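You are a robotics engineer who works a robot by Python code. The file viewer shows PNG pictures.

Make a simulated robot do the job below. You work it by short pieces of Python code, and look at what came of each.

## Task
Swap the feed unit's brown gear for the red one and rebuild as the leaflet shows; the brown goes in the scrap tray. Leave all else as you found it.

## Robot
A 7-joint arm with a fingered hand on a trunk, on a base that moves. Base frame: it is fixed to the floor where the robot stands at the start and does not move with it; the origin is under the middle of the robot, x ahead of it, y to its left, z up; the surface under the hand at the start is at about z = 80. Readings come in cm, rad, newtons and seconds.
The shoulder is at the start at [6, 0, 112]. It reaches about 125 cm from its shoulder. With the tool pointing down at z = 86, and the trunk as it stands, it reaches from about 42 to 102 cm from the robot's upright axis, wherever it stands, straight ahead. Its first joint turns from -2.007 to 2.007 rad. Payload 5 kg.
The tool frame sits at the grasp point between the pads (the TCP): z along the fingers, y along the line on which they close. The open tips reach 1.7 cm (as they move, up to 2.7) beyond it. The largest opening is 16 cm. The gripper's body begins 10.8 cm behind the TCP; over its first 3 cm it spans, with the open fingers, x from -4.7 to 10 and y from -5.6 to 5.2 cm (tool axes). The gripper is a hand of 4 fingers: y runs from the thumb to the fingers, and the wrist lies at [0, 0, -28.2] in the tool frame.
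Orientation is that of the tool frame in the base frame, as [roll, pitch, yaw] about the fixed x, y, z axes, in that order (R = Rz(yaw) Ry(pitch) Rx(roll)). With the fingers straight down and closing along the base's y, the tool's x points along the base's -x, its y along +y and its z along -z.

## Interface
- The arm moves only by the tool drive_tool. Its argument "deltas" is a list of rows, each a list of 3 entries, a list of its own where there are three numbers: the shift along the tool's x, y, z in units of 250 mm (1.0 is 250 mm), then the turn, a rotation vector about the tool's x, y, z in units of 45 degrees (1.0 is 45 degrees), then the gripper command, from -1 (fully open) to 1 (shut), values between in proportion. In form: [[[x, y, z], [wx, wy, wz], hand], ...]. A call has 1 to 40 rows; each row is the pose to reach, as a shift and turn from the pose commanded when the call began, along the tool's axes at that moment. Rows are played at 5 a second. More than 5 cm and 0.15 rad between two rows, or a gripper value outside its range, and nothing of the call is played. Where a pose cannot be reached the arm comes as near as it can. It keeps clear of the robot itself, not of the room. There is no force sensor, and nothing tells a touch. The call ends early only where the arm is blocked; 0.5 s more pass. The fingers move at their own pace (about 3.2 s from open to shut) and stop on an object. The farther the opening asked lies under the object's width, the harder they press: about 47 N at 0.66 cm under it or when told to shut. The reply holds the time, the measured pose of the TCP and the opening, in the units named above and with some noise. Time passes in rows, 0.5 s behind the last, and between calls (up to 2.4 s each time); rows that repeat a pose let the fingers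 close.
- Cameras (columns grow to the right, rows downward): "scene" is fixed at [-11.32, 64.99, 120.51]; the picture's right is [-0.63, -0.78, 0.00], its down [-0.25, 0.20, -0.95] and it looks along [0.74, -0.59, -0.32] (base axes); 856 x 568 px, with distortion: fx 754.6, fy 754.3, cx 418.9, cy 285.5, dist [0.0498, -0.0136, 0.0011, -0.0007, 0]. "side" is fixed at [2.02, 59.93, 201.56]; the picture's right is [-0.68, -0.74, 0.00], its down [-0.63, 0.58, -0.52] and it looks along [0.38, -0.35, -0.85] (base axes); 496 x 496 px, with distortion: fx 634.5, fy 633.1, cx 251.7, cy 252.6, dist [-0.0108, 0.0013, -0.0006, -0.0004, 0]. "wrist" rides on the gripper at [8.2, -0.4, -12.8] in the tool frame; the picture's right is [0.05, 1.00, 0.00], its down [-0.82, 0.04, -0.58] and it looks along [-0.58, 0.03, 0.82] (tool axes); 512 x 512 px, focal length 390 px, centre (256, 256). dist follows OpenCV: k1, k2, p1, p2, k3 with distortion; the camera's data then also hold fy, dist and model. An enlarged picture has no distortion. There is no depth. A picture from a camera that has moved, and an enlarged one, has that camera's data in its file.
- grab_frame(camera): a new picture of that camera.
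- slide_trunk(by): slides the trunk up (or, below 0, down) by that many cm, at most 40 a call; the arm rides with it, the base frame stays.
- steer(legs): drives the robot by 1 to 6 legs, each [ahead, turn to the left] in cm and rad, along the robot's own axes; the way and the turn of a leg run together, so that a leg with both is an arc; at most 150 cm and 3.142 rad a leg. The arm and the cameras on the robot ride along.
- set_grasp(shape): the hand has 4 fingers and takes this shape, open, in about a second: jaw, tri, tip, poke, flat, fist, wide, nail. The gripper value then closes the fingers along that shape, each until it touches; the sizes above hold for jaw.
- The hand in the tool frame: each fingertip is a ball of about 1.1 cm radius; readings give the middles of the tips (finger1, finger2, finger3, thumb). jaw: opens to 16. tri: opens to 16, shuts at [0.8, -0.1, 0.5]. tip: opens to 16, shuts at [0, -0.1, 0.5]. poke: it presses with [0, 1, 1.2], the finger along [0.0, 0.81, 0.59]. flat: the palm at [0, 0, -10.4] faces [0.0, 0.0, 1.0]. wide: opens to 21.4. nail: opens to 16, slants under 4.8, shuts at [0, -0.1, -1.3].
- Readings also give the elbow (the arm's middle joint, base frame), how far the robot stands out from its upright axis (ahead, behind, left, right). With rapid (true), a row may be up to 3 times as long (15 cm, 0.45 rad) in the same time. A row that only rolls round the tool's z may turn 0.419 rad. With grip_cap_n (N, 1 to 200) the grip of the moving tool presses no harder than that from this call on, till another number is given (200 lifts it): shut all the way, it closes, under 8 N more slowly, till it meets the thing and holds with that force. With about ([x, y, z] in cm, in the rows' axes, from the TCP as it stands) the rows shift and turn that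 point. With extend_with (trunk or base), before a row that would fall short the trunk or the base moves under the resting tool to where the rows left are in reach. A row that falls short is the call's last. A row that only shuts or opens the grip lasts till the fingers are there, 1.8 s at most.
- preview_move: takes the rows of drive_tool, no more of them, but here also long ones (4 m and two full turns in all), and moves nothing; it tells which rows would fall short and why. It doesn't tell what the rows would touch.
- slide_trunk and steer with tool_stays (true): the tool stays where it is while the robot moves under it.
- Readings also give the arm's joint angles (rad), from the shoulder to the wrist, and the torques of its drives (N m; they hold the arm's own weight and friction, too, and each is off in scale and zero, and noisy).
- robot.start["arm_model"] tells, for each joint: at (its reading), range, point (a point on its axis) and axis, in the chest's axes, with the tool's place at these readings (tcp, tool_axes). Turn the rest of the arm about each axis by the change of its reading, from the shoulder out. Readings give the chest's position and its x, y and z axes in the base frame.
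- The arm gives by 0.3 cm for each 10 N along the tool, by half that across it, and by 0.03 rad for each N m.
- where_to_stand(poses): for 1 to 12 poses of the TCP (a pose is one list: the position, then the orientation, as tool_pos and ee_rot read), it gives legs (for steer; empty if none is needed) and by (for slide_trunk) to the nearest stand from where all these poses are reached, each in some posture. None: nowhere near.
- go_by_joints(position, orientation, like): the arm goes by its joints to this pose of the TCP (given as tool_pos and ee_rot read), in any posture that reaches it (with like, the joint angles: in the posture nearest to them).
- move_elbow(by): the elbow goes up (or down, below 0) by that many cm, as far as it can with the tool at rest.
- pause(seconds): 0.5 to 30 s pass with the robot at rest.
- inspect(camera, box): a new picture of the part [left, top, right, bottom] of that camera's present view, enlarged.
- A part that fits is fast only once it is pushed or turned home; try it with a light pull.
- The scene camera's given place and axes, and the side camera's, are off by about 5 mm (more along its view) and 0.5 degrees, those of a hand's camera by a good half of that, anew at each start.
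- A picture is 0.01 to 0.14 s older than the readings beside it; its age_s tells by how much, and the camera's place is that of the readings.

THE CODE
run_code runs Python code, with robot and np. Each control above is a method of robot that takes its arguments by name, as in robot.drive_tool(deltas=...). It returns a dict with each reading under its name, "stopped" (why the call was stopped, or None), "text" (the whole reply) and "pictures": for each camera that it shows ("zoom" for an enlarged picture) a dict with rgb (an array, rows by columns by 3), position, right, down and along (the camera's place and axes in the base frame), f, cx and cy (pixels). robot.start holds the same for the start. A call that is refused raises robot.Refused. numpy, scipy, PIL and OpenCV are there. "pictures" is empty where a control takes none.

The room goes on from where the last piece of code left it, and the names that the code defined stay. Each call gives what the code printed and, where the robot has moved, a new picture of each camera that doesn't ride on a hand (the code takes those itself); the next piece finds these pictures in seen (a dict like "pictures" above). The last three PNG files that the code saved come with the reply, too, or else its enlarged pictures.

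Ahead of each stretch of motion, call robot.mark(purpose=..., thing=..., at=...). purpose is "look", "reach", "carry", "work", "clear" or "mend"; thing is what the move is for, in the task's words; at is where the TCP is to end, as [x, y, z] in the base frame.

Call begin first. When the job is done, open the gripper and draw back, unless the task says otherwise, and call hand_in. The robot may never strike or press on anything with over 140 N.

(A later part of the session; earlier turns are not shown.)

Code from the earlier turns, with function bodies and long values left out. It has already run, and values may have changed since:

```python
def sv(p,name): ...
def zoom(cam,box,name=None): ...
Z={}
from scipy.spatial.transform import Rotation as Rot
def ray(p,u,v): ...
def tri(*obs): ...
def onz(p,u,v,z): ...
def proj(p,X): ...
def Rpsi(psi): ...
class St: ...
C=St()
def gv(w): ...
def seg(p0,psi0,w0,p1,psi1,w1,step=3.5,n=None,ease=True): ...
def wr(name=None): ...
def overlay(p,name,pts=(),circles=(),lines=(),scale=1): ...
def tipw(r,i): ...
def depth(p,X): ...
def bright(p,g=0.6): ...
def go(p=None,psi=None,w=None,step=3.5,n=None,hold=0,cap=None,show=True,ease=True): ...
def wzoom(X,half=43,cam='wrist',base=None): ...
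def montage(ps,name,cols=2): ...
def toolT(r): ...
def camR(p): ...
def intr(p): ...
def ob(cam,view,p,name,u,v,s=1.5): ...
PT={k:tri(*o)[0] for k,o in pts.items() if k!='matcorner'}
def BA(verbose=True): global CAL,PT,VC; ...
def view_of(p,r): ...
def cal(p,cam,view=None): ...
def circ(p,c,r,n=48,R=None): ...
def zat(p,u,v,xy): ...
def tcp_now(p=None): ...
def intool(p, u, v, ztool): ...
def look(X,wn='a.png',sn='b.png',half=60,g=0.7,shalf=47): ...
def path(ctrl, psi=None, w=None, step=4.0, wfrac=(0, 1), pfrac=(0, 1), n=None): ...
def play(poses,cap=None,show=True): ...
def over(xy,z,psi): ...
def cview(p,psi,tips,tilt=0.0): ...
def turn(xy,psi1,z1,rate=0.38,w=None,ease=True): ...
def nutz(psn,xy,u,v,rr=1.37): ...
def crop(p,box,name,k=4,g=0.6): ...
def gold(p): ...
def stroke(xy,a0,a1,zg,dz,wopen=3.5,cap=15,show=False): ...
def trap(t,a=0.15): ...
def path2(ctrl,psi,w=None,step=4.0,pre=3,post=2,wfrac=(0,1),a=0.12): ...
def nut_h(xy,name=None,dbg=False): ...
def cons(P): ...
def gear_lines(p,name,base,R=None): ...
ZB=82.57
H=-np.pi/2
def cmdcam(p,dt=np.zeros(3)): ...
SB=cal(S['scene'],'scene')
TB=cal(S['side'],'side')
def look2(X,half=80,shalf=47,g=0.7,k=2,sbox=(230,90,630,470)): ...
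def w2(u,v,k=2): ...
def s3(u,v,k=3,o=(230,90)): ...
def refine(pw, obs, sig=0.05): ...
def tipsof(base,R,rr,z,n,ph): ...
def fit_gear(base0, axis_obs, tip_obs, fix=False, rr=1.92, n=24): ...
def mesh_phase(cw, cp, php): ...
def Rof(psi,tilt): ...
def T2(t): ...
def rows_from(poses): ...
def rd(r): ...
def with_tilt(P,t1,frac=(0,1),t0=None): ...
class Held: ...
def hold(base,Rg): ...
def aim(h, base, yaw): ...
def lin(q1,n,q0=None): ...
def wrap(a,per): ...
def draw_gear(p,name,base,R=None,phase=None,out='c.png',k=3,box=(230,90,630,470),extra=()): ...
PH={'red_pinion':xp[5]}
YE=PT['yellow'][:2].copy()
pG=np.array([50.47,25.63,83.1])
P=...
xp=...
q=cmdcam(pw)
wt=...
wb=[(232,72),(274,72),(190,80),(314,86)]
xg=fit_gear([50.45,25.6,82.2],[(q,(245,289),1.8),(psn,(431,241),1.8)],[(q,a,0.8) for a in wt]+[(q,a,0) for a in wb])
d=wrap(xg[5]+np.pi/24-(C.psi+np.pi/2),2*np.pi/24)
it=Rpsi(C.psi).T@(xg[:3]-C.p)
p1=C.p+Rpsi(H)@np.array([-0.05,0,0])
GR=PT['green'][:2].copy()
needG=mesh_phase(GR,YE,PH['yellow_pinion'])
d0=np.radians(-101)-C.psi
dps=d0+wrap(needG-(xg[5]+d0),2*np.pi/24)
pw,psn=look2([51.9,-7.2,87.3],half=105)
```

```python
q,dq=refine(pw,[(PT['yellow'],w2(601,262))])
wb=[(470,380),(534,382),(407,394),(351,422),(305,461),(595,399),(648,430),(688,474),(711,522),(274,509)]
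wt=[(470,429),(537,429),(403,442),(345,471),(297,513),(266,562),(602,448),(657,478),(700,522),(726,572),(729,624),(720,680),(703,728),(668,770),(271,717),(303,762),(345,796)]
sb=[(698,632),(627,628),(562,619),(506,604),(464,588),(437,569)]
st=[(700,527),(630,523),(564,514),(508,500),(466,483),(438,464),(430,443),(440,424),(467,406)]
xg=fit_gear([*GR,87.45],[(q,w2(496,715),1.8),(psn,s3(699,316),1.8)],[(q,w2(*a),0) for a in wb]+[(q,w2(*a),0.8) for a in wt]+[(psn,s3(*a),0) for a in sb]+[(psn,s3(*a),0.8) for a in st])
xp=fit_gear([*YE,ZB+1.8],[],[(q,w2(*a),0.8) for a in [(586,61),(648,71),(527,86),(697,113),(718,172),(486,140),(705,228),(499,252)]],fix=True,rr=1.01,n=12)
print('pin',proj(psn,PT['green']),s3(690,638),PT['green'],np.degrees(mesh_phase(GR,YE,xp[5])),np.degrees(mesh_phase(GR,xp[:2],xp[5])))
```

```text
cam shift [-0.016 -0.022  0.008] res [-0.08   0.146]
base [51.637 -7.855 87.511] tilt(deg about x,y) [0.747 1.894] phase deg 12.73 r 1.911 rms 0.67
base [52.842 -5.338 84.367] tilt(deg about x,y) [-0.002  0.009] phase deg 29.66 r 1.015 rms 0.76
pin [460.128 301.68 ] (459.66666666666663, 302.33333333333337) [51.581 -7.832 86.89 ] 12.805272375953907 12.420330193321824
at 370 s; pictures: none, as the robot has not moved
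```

```python
hg=hold(xg[:3],Rot.from_rotvec([xg[3],xg[4],0]).as_matrix()); yaw=wrap(np.radians(12.7)-xg[5],2*np.pi/24)
q1=aim(hg,[*GR,87.15],yaw); q2=aim(hg,[*GR,86.3],yaw); q3=aim(hg,[*GR,85.4],yaw); q4=aim(hg,[*GR,84.42],yaw); print(q4)
robot.mark(purpose='work',thing='green gear',at=[float(v) for v in q4[0]])
r=play(lin(q1,2)+lin(q2,3,q1)+lin(q3,2,q2)+lin(q4,4,q3))
pw,psn=look2([51.9,-7.2,85],half=105)
draw_gear(psn,'green',[*GR,ZB+1.8],out='b.png')
```

```text
(array([51.498, -7.798, 85.206]), -1.7437987153862113, np.float64(0.0), array([0.035, 0.007]))
t 372.7 stop None pos [51.47 -7.56 85.16] cmd [51.498 -7.798 85.206] psi -1.744 tilt [0.035 0.007] roterr [-0.001 -0.003  0.002] w 3.28 / 0.0
   tips [[2.99, 9.69, 0.39], [-0.02, 2.76, 0.7], [-3.01, 9.35, 0.42], [0.0, -2.8, 0.37]] 
   tq [-2.3, -28.34, 2.14, -7.28, -0.02, -0.65, -0.05]
at 373 s; pictures: scene, side, a.png, b.png
```

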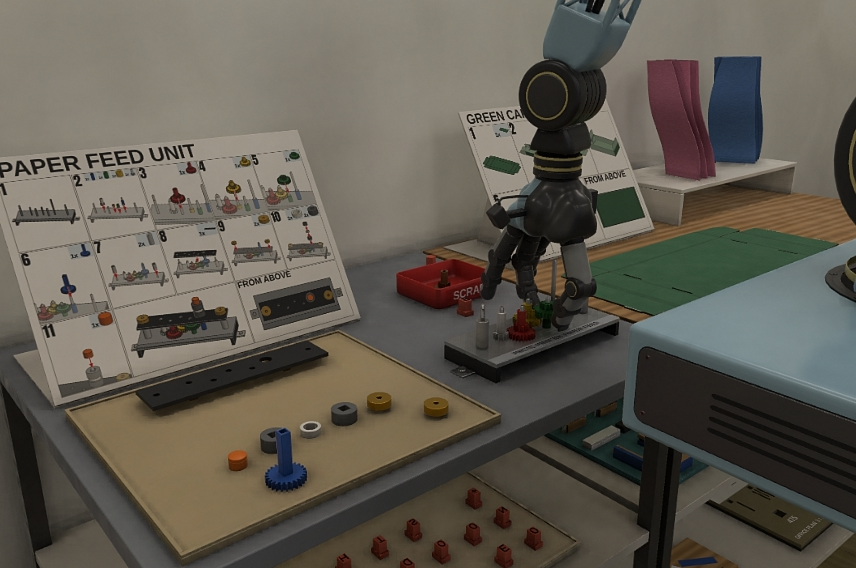

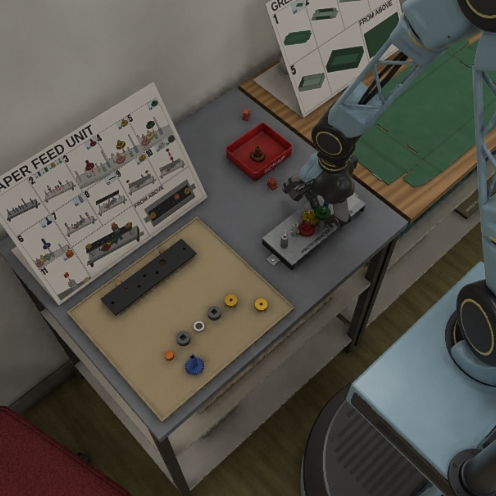

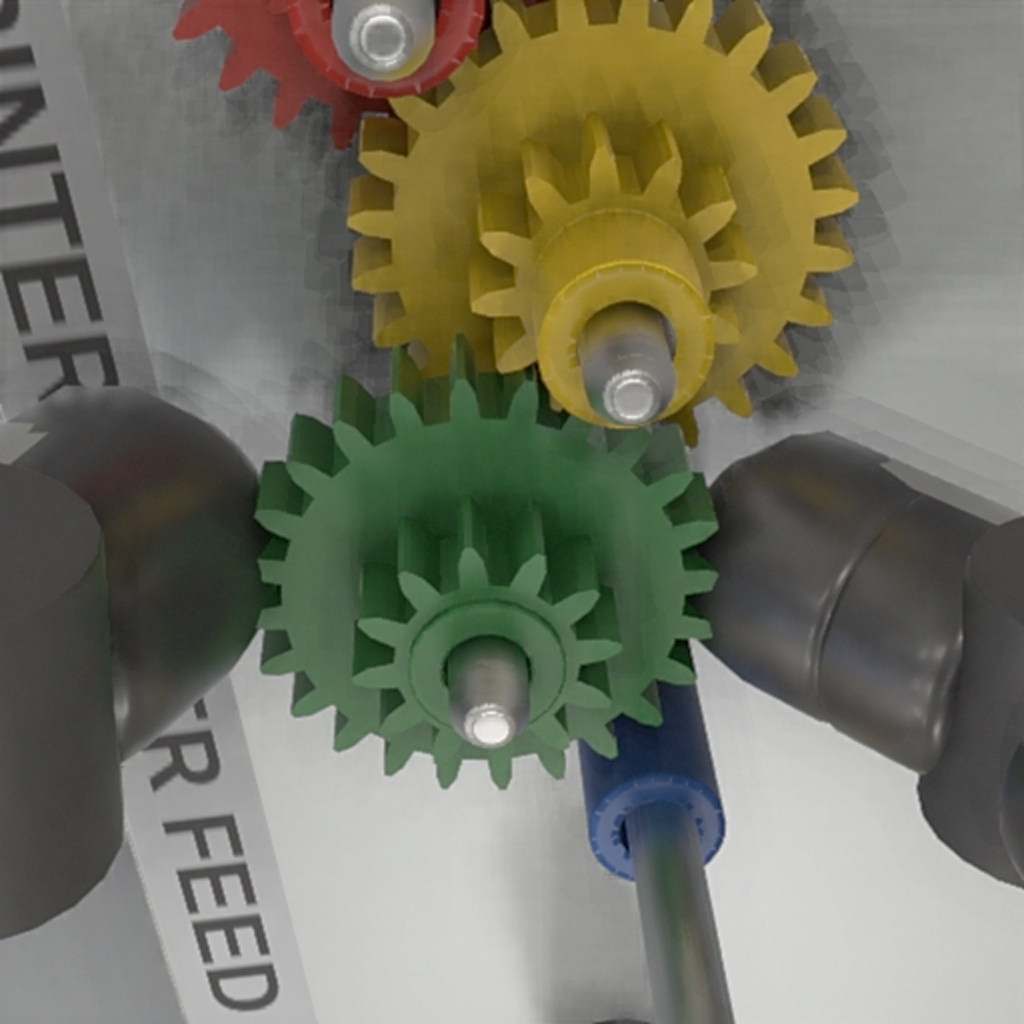

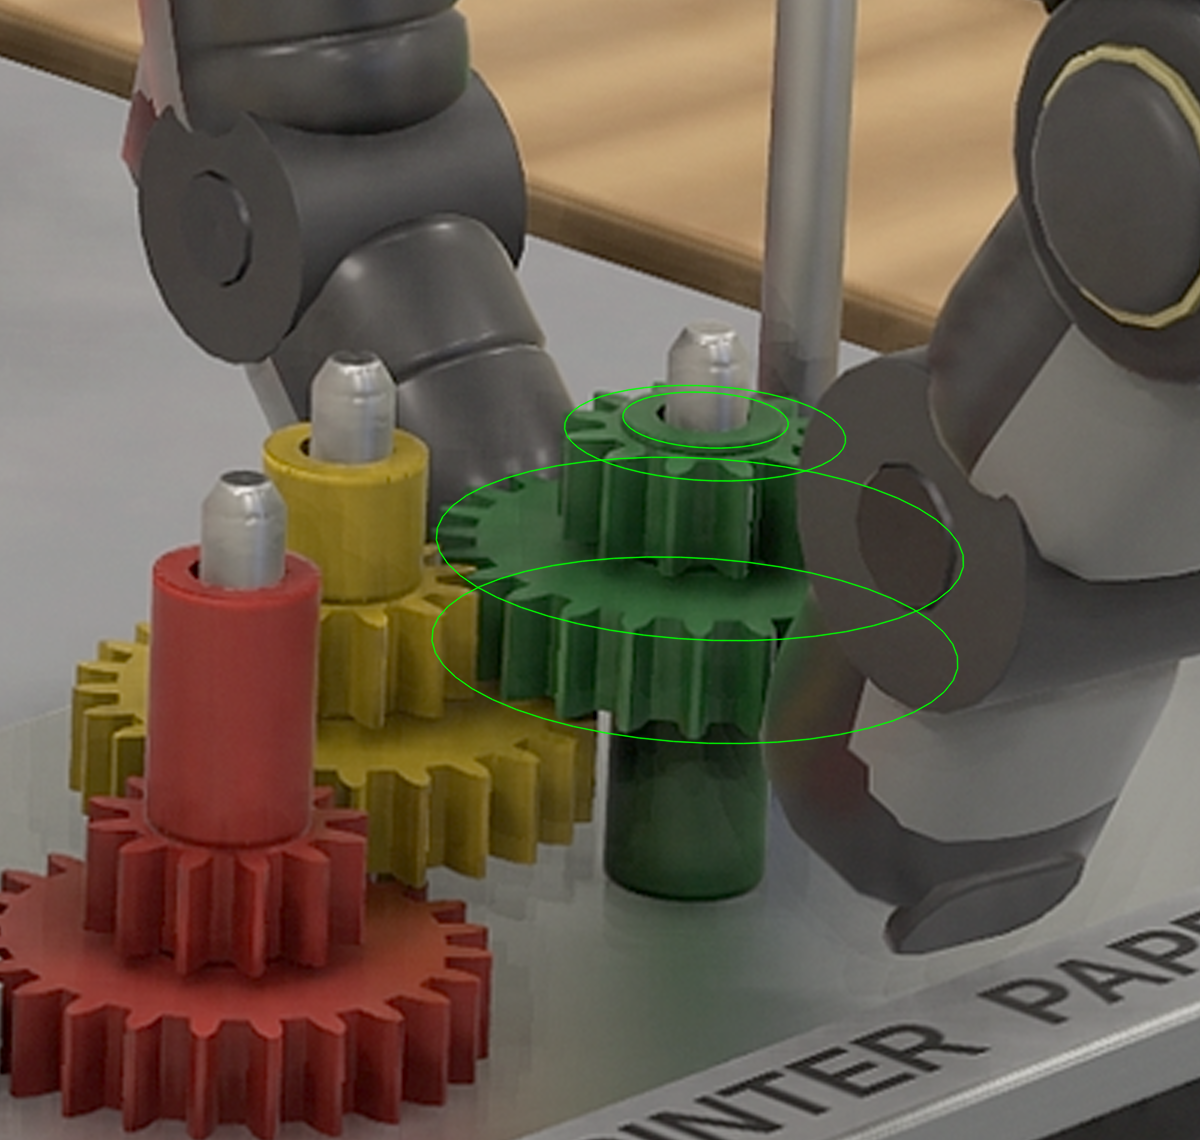

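```python
B1_=cal(wzoom([44.4,36,83],55,'scene',SB),'scene'); B2_=cal(wzoom([44.4,36,83],41,'side',TB),'side')
sv(bright(B1_),'a.png'); sv(bright(B2_),'b.png')
```

```text
at 373 s; pictures: a.png, b.png
```

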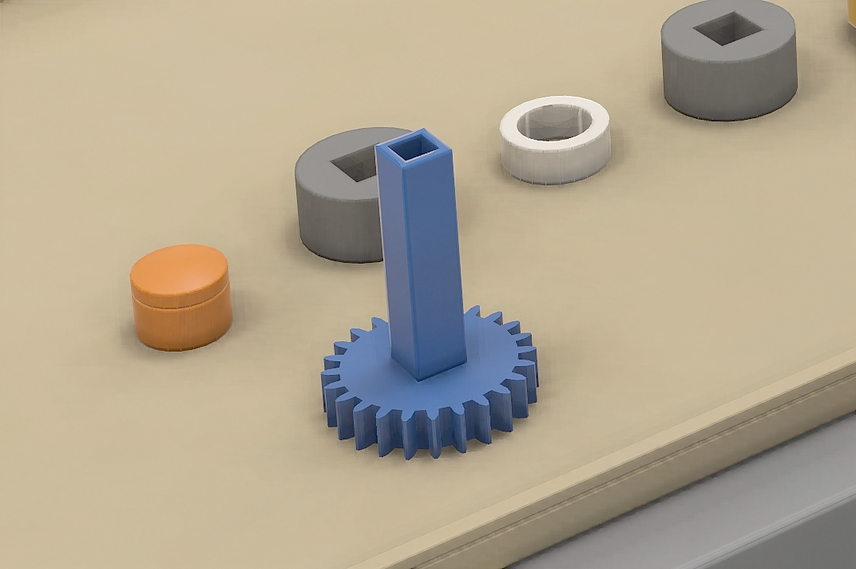

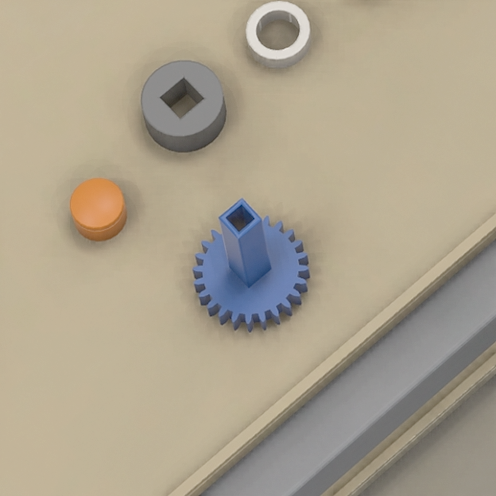

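```python
cs=[tri((B1_,*a),(B2_,*b))[0] for a,b in [((375,146),(220,216)),((425,128),(242,199)),((452,150),(261,218)),((402,168),(239,236))]]
print(np.array(cs)); BM=np.mean(cs,0); e=cs[1]-cs[2]+cs[0]-cs[3]; yb=np.arctan2(e[1],e[0]); print(BM,np.degrees(yb))
robot.mark(purpose='clear',thing='green gear',at=[51.5,-7.8,91])
r=go(w=4.6,n=1,show=False)
pB=np.array([BM[0]-0.02,BM[1]-0.02,84.1])
robot.mark(purpose='reach',thing='blue gear',at=[float(v) for v in pB])
P=with_tilt(path([[*C.p[:2],91],[51.4,-3,93.5],[45,28,93.5],[*pB[:2],92],pB+[0,0,4],pB],psi=H+yb,w=2.3,pfrac=(0.3,0.7),wfrac=(0.3,0.65)),0.0,(0.3,0.7))
r=play(P)
pw,psn=look([*pB[:2],83.5],half=90,shalf=55)
Z['r3']=cal(wzoom([*GR,85.5],47,'scene',SB),'scene'); crop(Z['r3'],(230,90,630,470),'c.png',k=3,g=0.6)
```

```text
[[44.842 36.565 85.964]
 [44.773 35.641 86.014]
 [43.883 35.603 85.947]
 [43.914 36.547 85.927]]
[44.353 36.089 85.963] 1.7753910970293345
t 379.1 stop None pos [44.25 36.3  83.99] cmd [44.333 36.069 84.1  ] psi -1.540 tilt [0. 0.] roterr [-0.001 -0.004 -0.002] w 2.26 / 2.3
   tips [[2.98, 12.46, -1.52], [-0.07, 2.18, 0.67], [-3.0, 11.85, -0.99], [0.04, -2.42, 0.36]] 
   tq [-1.27, -32.12, 3.28, -8.26, -0.22, -0.25, -0.02]
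tcp(cam) [44.211 36.149 84.062] diff [-0.122  0.08  -0.038]
at 379 s; pictures: scene, side, a.png, b.png, c.png
```

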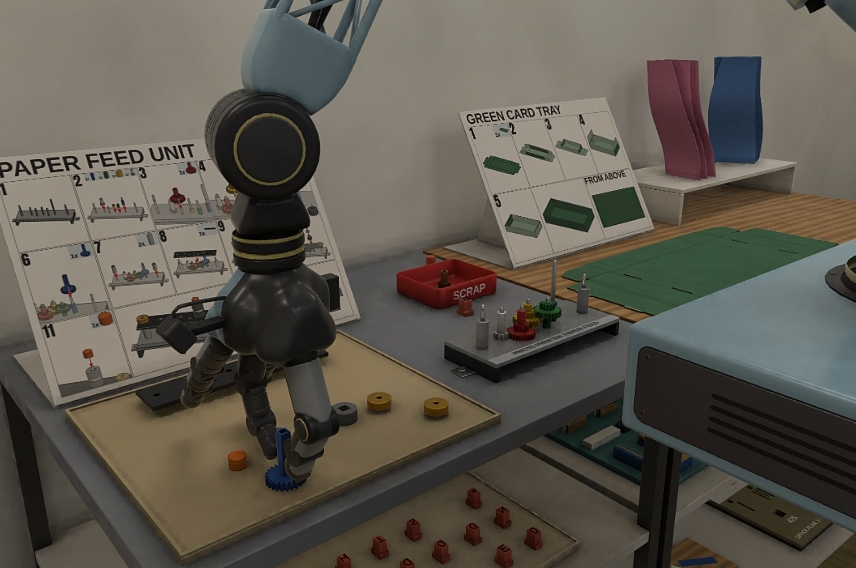

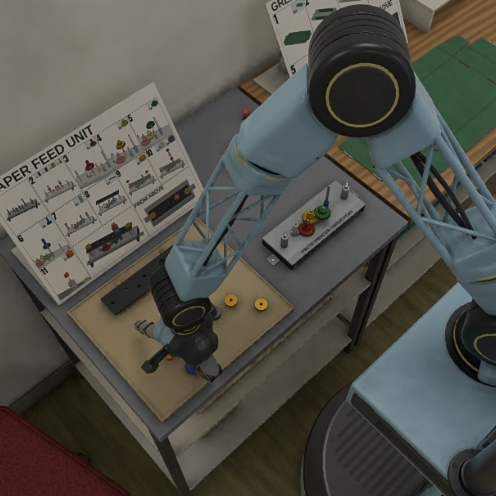

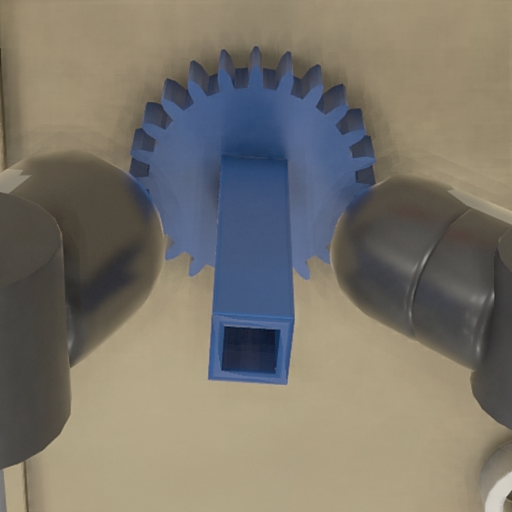

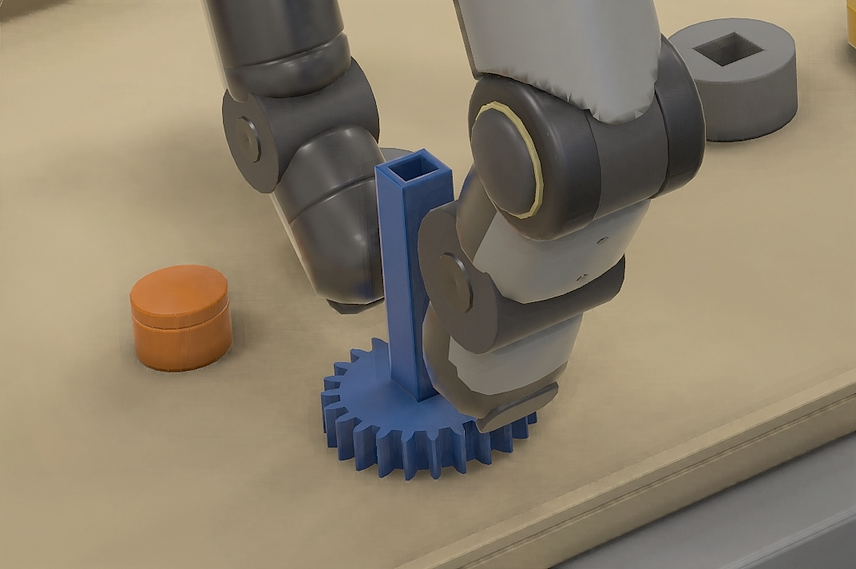

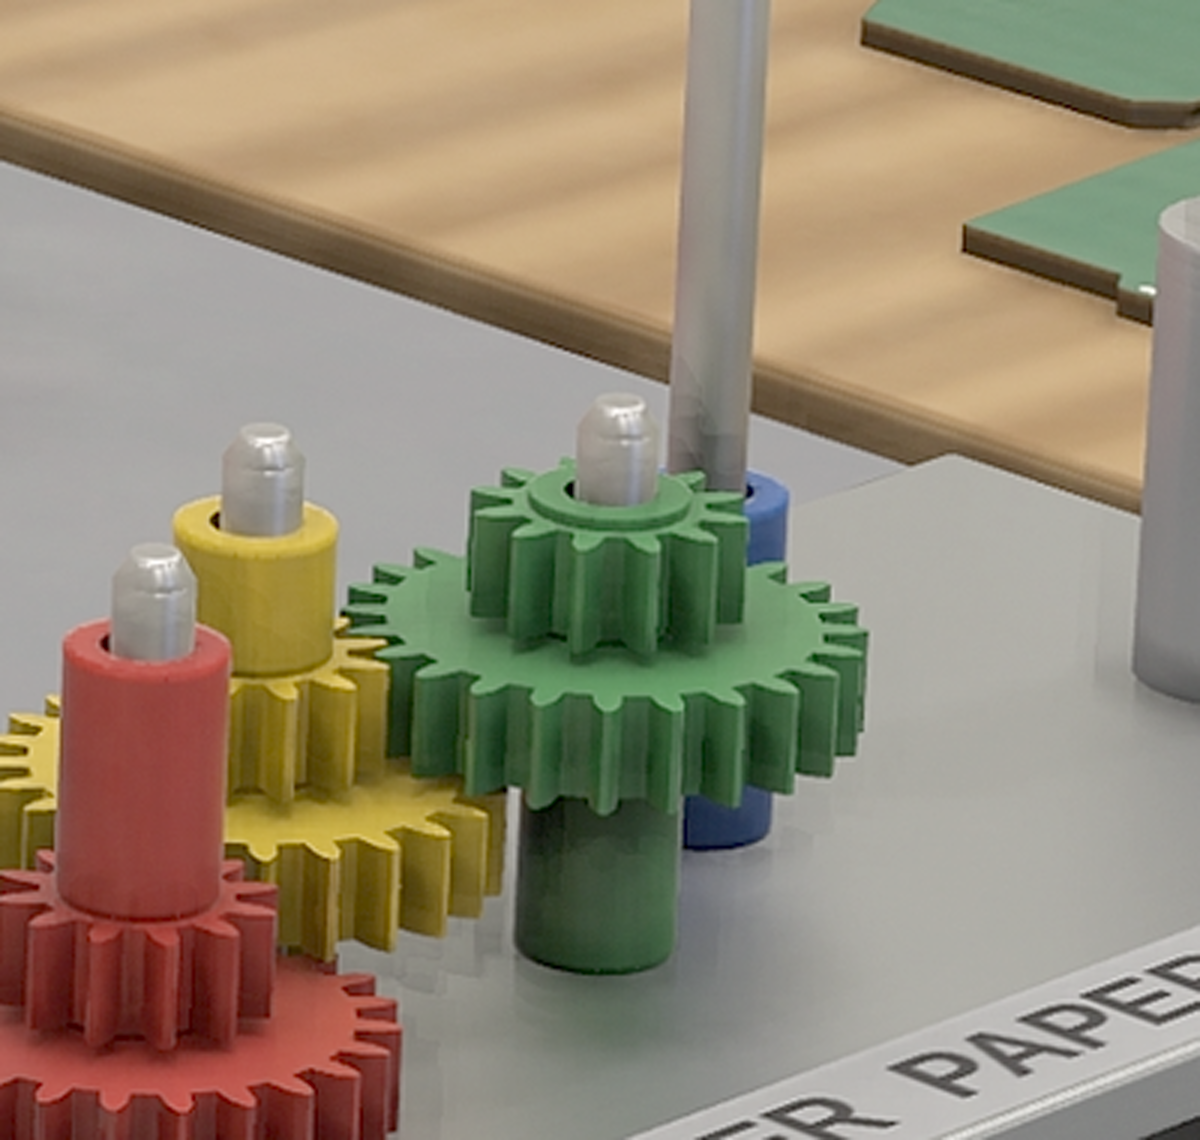

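```python
xp=fit_gear([*GR,ZB+2.7],[],[(Z['r3'],s3(*a),0.8) for a in [(473,491),(474,517),(513,536),(577,547),(652,549),(714,539),(745,518),(744,494),(503,471),(702,473)]],fix=True,rr=1.01,n=12)
PH['green_pinion']=xp[5]
q=cmdcam(pw)
xg=fit_gear([*BM[:2],80.8],[(q,(251,350),5.15),(psn,(414,168),5.15)],[(q,a,0) for a in [(256,47),(225,50),(288,52),(194,62),(319,65)]]+[(q,a,0.8) for a in [(190,275),(307,278),(166,258),(130,152),(374,159)]])
BL=PT['blue'][:2].copy(); needB=mesh_phase(BL,GR,PH['green_pinion'])
d0=H-C.psi; dps=d0+wrap(needB-(xg[5]+d0),2*np.pi/24); print(np.degrees(needB),np.degrees(C.psi+dps),PT['blue'])
r=go(w=0,n=1,cap=12)
robot.mark(purpose='carry',thing='blue gear',at=[52.8,-10.3,88.6])
r=play(path([[*C.p[:2],92],[45.5,30,97],[52.8,0,97.5],[*BL,97.5],[*BL,95.25]],psi=C.psi+dps,step=4.0,pfrac=(0.25,0.8)))
pw,psn=look2([52.6,-9.8,92],half=125,shalf=52)
```

```text
base [51.617 -7.811 85.273] tilt(deg about x,y) [-0.037  0.107] phase deg 0.01 r 1.019 rms 0.64
base [44.346 36.088 80.791] tilt(deg about x,y) [0.213 0.497] phase deg 2.55 r 1.909 rms 0.70
2.587065565014988 -88.19030274134994 [ 52.816 -10.285  91.31 ]
t 380.6 stop None pos [44.27 36.29 83.99] cmd [44.333 36.069 84.1  ] psi -1.540 tilt [0. 0.] roterr [-0.001 -0.004 -0.002] w 0.59 / 0.0
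   tips [[2.99, 11.44, -0.6], [0.0, 1.22, 0.55], [-3.06, 11.18, -0.39], [-0.06, -1.6, 0.43]] 
   tq [-1.62, -32.4, 4.08, -7.75, -0.12, -0.3, -0.1]
t 385.4 stop None pos [ 52.84 -10.09  95.24] cmd [ 52.816 -10.285  95.25 ] psi -1.539 tilt [0. 0.] roterr [-0.001 -0.004 -0.   ] w 0.59 / 0.0
   tips [[3.05, 9.55, 0.47], [0.0, 1.22, 0.55], [-2.97, 9.45, 0.38], [0.0, -1.52, 0.41]] 
   tq [-2.18, -24.11, 1.32, -10.35, -0.12, -0.46, 0.02]
at 385 s; pictures: scene, side, a.png, b.png
```

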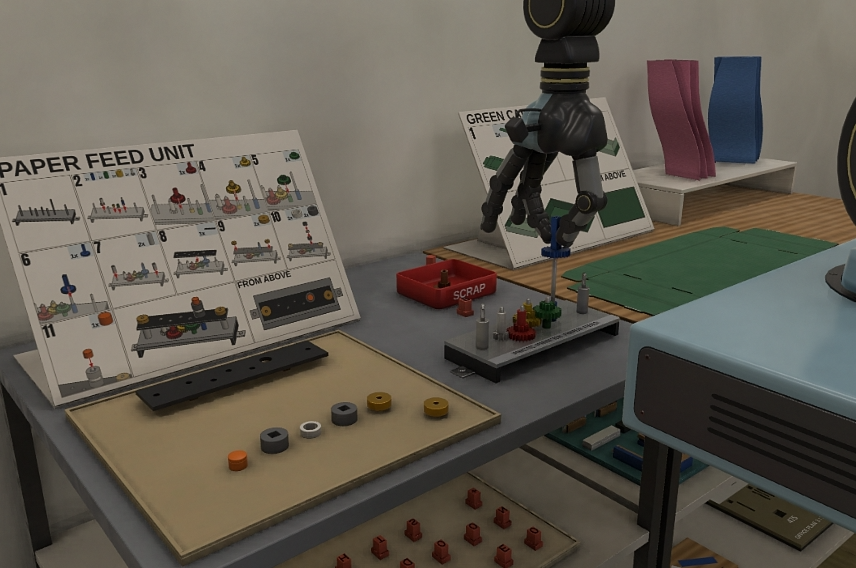

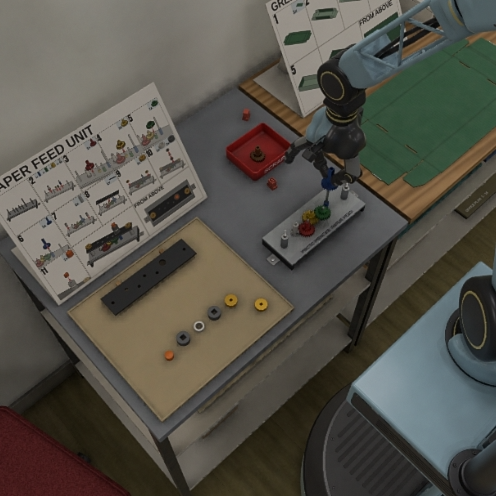

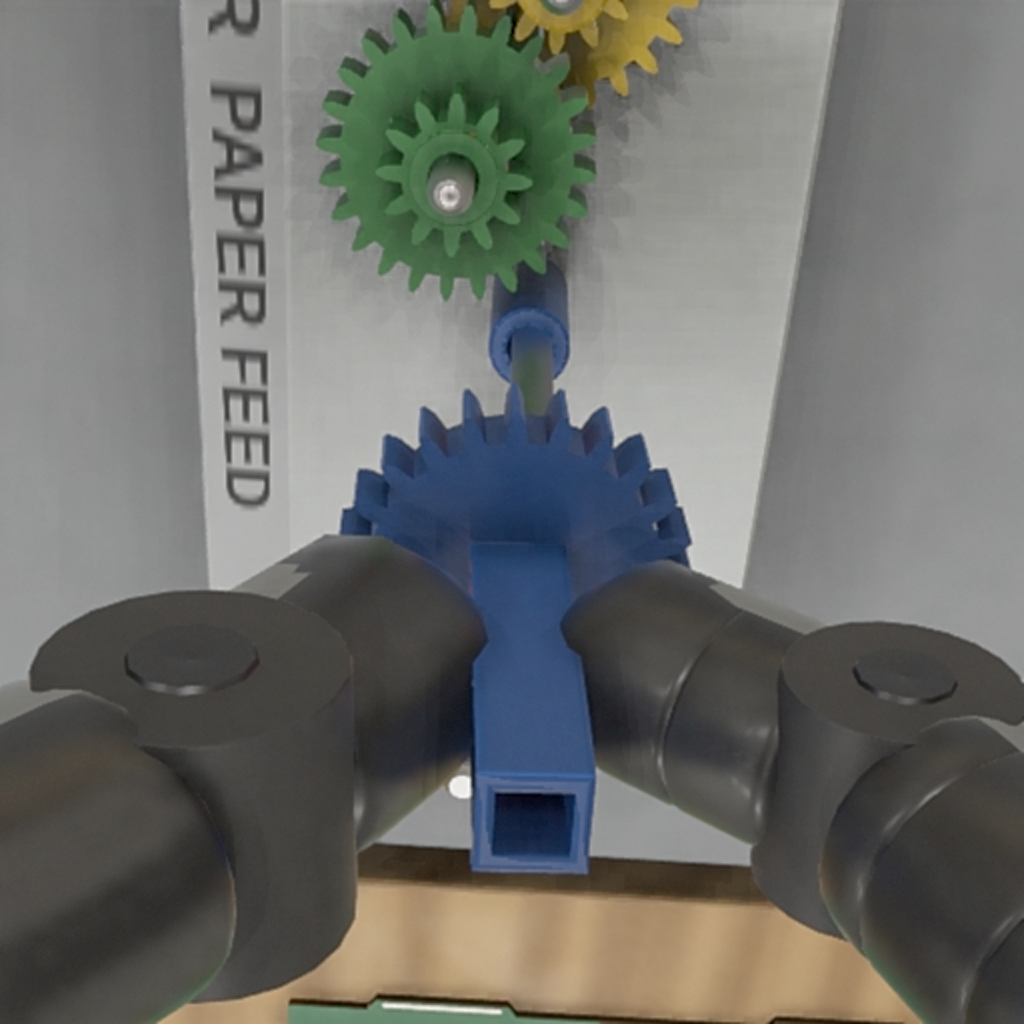

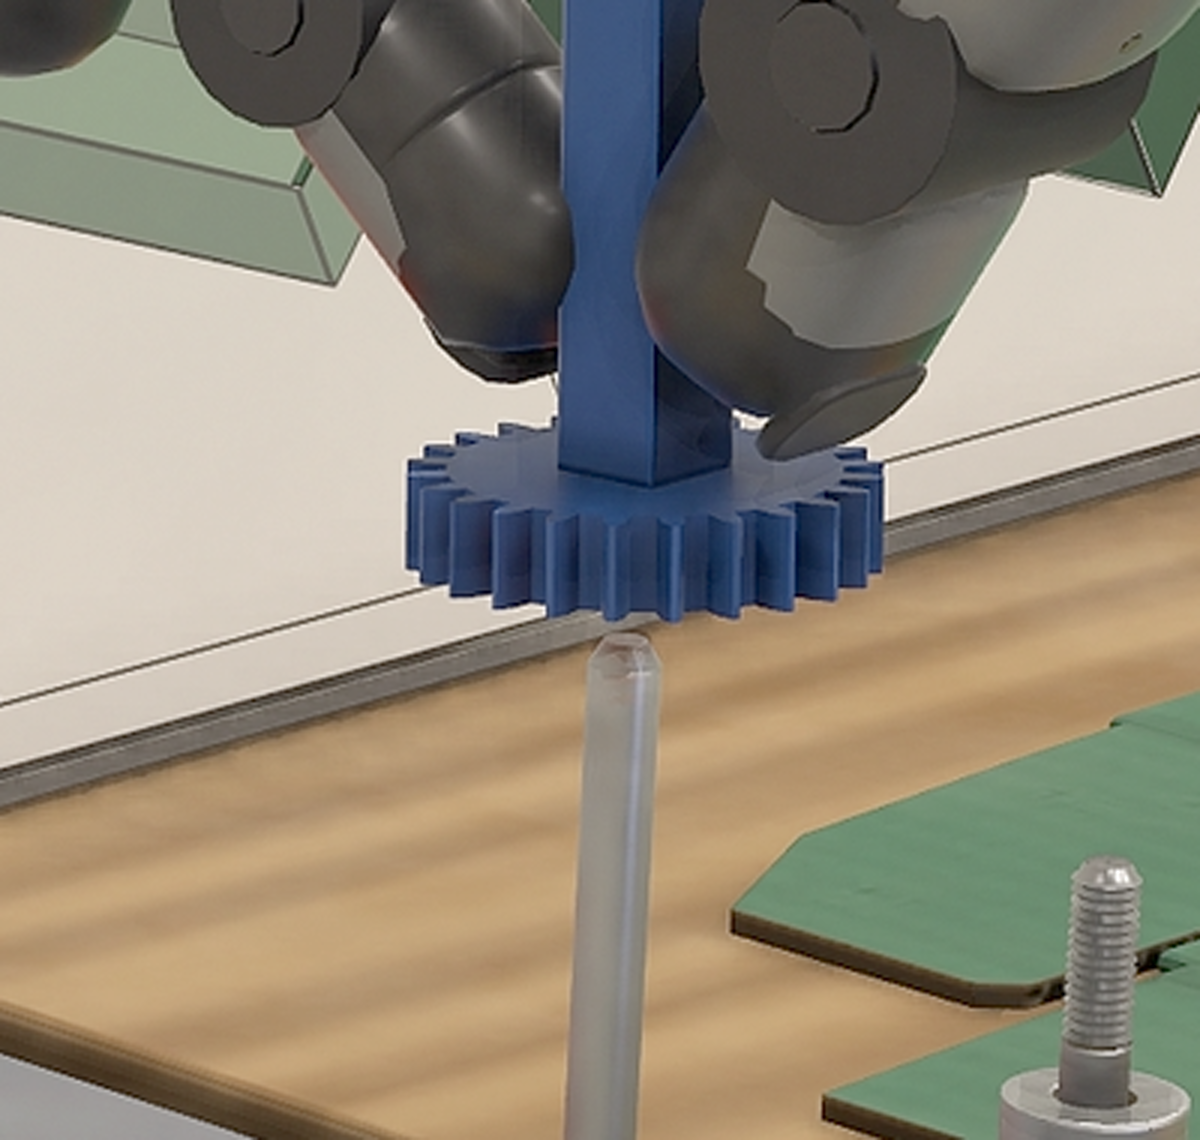

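```python
crop(psn,(330,0,560,160),'c.png',k=4,g=0.7)
```

```text
at 385 s; pictures: c.png
```

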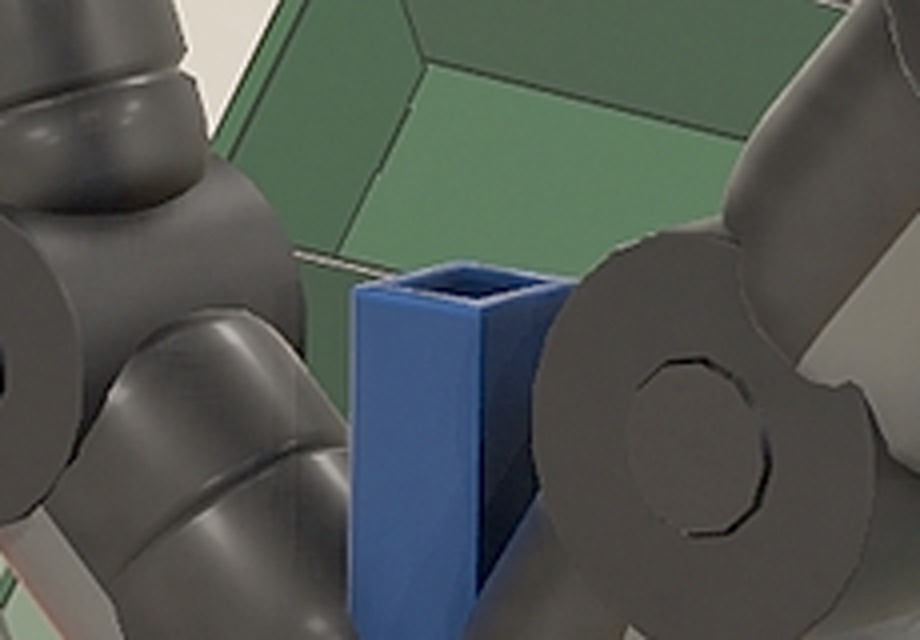

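```python
q,dq=refine(pw,[(PT['green'],w2(449,195)),(PT['nutR'],w2(461,786))])
wb=[(514,386),(468,391),(561,391),(424,408),(605,407),(387,436),(640,435),(361,470),(667,469),(346,509),(682,508)]
wt=[(516,419),(469,425),(566,423),(421,442),(612,441),(384,471),(650,470),(679,505),(690,545),(356,506)]
sb=[(611,621),(675,622),(734,617),(789,611),(834,599),(551,617),(497,608),(453,596),(422,583)]
st=[(612,528),(676,529),(737,526),(791,519),(836,510),(552,522),(497,513),(454,503),(422,490),(408,476),(408,461),(869,495),(884,479),(884,463)]
xg=fit_gear([*BL,91.95],[(q,w2(532,825),5.15),(psn,s3(474,285,4,(330,0)),5.15)],[(q,w2(*a),0) for a in wb]+[(q,w2(*a),0.8) for a in wt]+[(psn,s3(*a),0) for a in sb]+[(psn,s3(*a),0.8) for a in st])
xp=fit_gear([*GR,ZB+2.7],[],[(q,w2(*a),0.8) for a in [(457,94),(496,108),(419,103),(524,142),(532,183),(519,222),(490,248),(452,256),(414,242),(386,211),(377,171),(389,131)]],fix=True,rr=1.01,n=12)
print('pin',proj(psn,PT['blue']),s3(625,638),PT['blue'],np.degrees(mesh_phase(BL,GR,xp[5])),np.degrees(mesh_phase(BL,xp[:2],xp[5])))
```

```text
cam shift [ 0.052  0.009 -0.005] res [ 0.142 -0.048  0.471 -0.028]
base [ 52.684 -10.284  91.99 ] tilt(deg about x,y) [0.637 2.911] phase deg 3.78 r 1.913 rms 0.89
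base [51.605 -7.811 85.268] tilt(deg about x,y) [-0.008  0.007] phase deg 0.47 r 1.019 rms 0.33
pin [438.127 303.587] (438.0, 302.33333333333337) [ 52.816 -10.285  91.31 ] 2.3572152349272493 1.4000045193641208
at 385 s; pictures: none, as the robot has not moved
```

```python
hg=hold(xg[:3],Rot.from_rotvec([xg[3],xg[4],0]).as_matrix()); yaw=wrap(np.radians(2.0)-xg[5],2*np.pi/24)
q1=aim(hg,[*BL,91.6],yaw); q2=aim(hg,[*BL,90.7],yaw); q3=aim(hg,[*BL,86.4],yaw); q4=aim(hg,[*BL,ZB+2.72],yaw); print(q4)
robot.mark(purpose='work',thing='blue gear',at=[float(v) for v in q4[0]])
r=play(lin(q1,3)+lin(q2,3,q1)+lin(q3,7,q2))
pw,psn=look2([52.5,-9.5,86.8],half=105,shalf=47)
```

```text
(array([ 52.784, -10.249,  88.552]), -1.5703050277271446, np.float64(0.0), array([0.05 , 0.013]))
t 388.3 stop None pos [ 52.79 -10.1   89.73] cmd [ 52.784 -10.249  89.662] psi -1.570 tilt [0.05  0.013] roterr [ 0.002  0.004 -0.004] w 0.52 / 0.0
   tips [[3.05, 9.55, 0.47], [-0.01, 1.33, 0.63], [-2.97, 9.45, 0.38], [0.0, -1.52, 0.41]] 
   tq [-2.29, -26.03, 2.52, -5.67, 0.13, 0.48, 0.07]
at 388 s; pictures: scene, side, a.png, b.png
```

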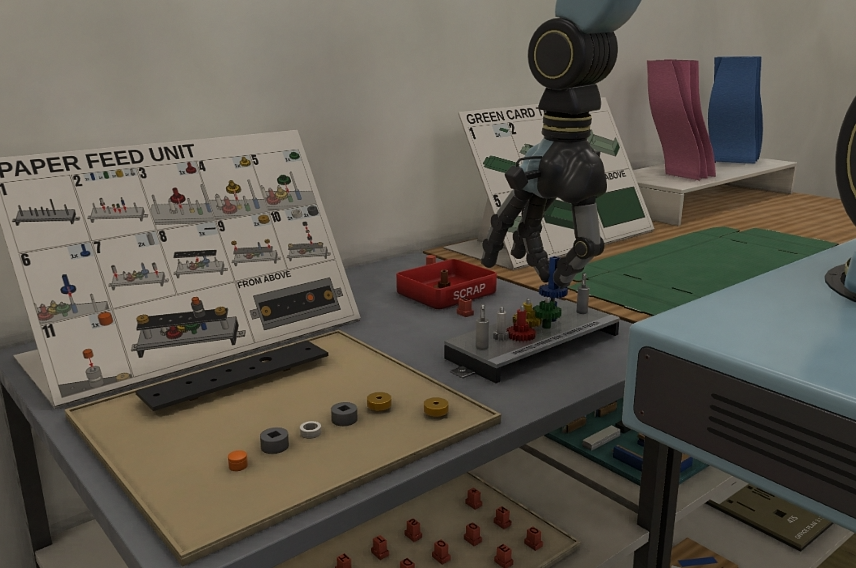

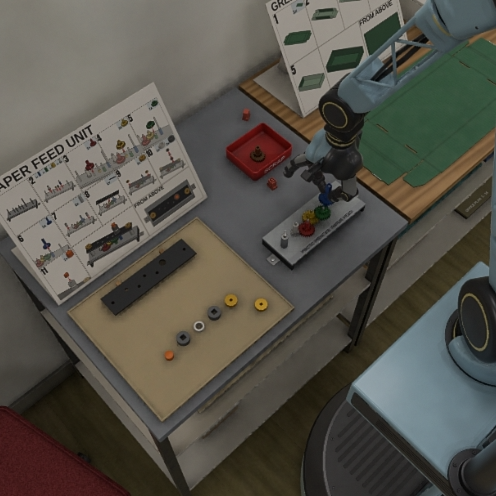

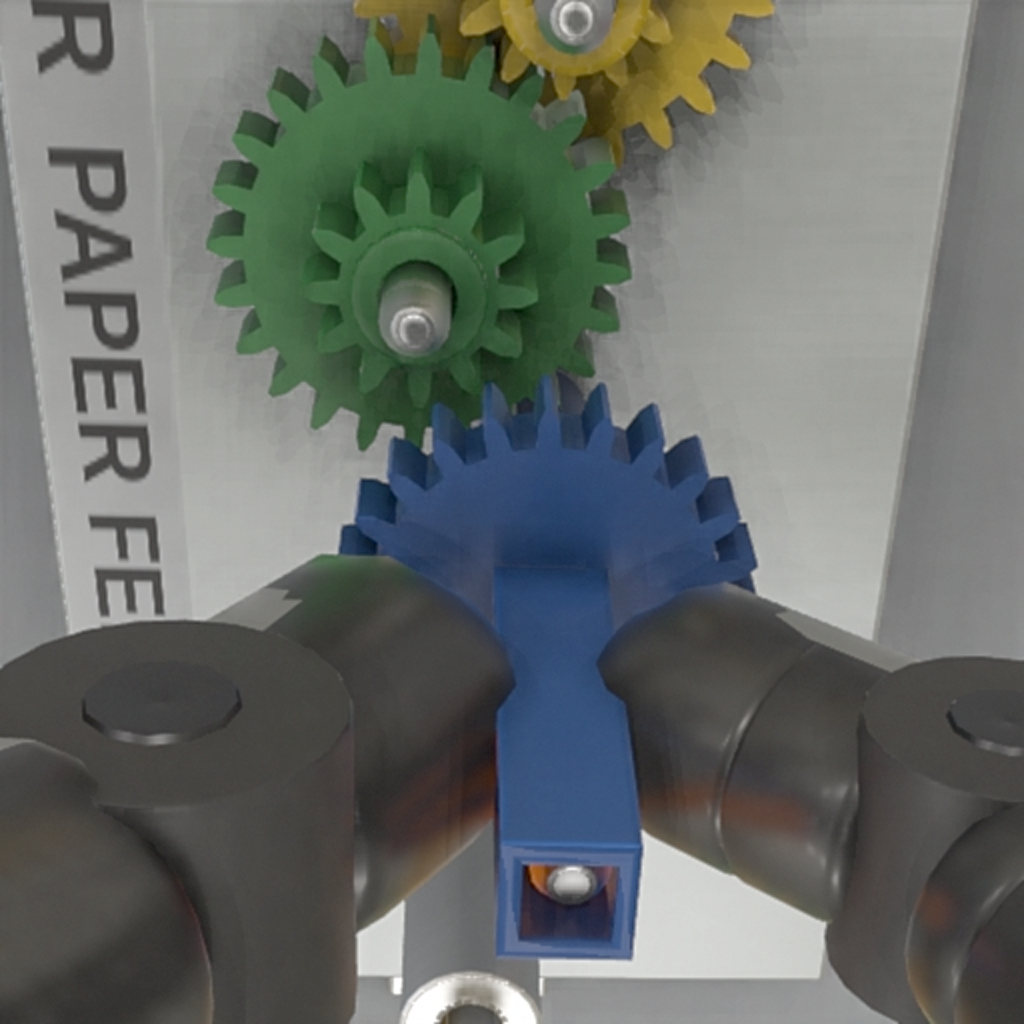

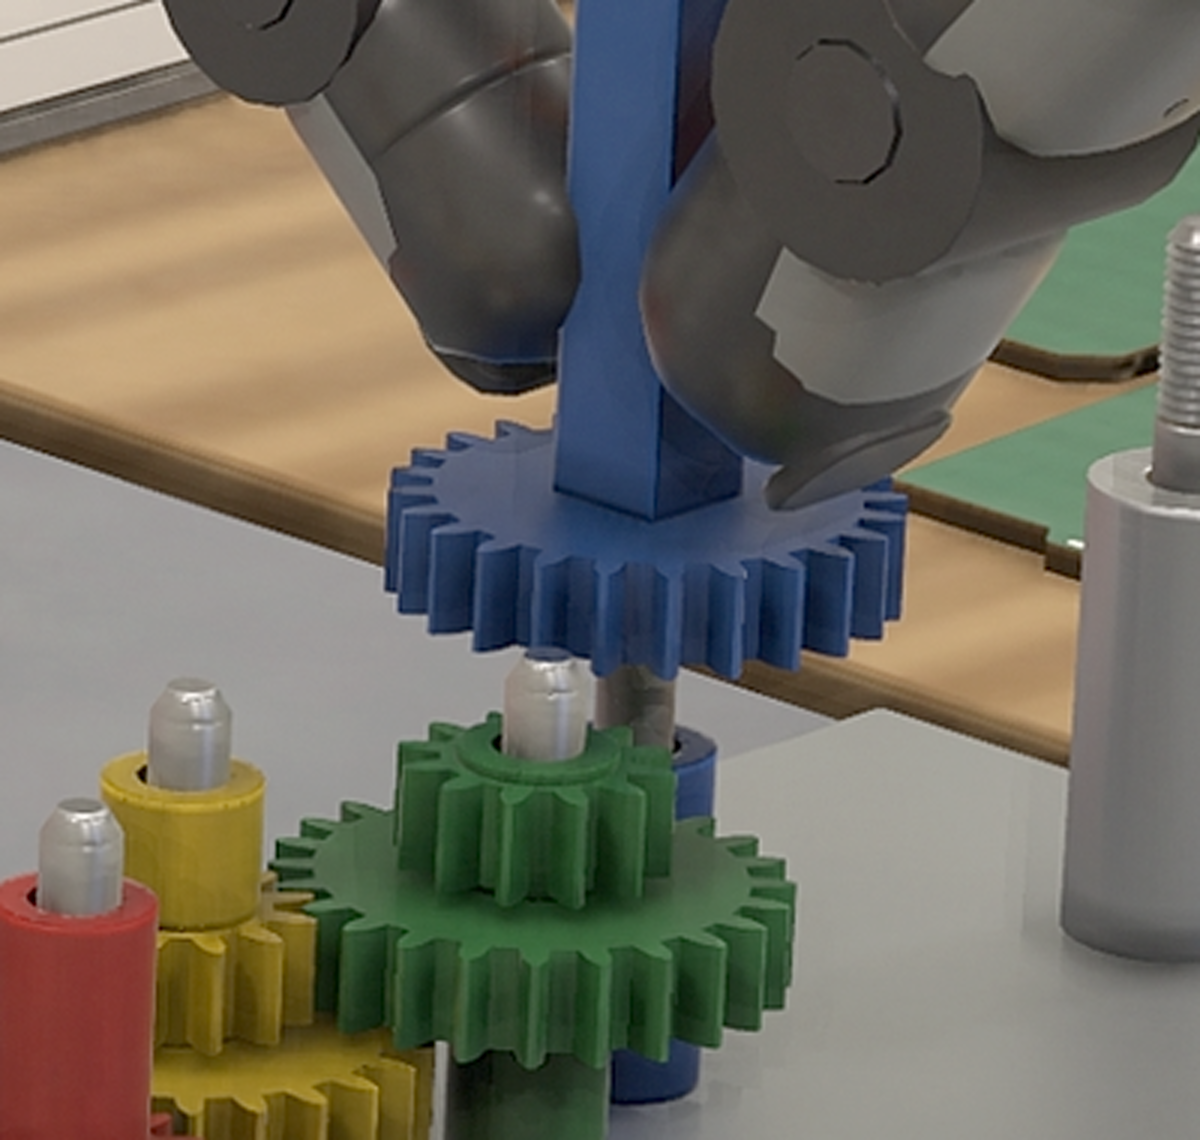

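```python
q,dq=refine(pw,[(PT['green'],w2(411,328)),(PT['yellow'],w2(573,18))])
wb=[(547,376),(489,382),(602,383),(436,404),(656,404),(393,438),(697,437),(361,479),(728,477)]
sb=[(599,676),(668,680),(735,679),(795,669),(845,655),(478,650),(433,633)]
xg2=fit_gear([*BL,86.4],[(q,w2(568,901),5.15)],[(q,w2(*a),0) for a in wb]+[(psn,s3(*a),0) for a in sb])
dy=wrap(np.radians(2.0)-xg2[5],2*np.pi/24); print(np.degrees(dy))
q4=aim(hg,[*BL,ZB+2.72],yaw+dy)
r=play(lin(q4,5))
pw,psn=look2([52.5,-9.5,86.3],half=105,shalf=47)
draw_gear(psn,'blue',[*BL,ZB+2.7],out='b.png')
```

```text
cam shift [-0.009 -0.013  0.012] res [-0.065  0.387  0.006 -0.25 ]
base [ 52.808 -10.28   86.489] tilt(deg about x,y) [-0.722 -0.006] phase deg 2.04 r 1.916 rms 0.47
-0.04015027034708811
t 389.5 stop None pos [ 52.88 -10.18  88.68] cmd [ 52.784 -10.249  88.552] psi -1.571 tilt [0.05  0.013] roterr [ 0.002  0.004 -0.   ] w 0.51 / 0.0
   tips [[3.05, 9.55, 0.47], [-0.01, 1.33, 0.63], [-2.97, 9.45, 0.38], [0.0, -1.52, 0.41]] 
   tq [-1.5, -27.14, 1.99, -7.62, -0.09, -0.46, 0.06]
at 390 s; pictures: scene, side, a.png, b.png
```

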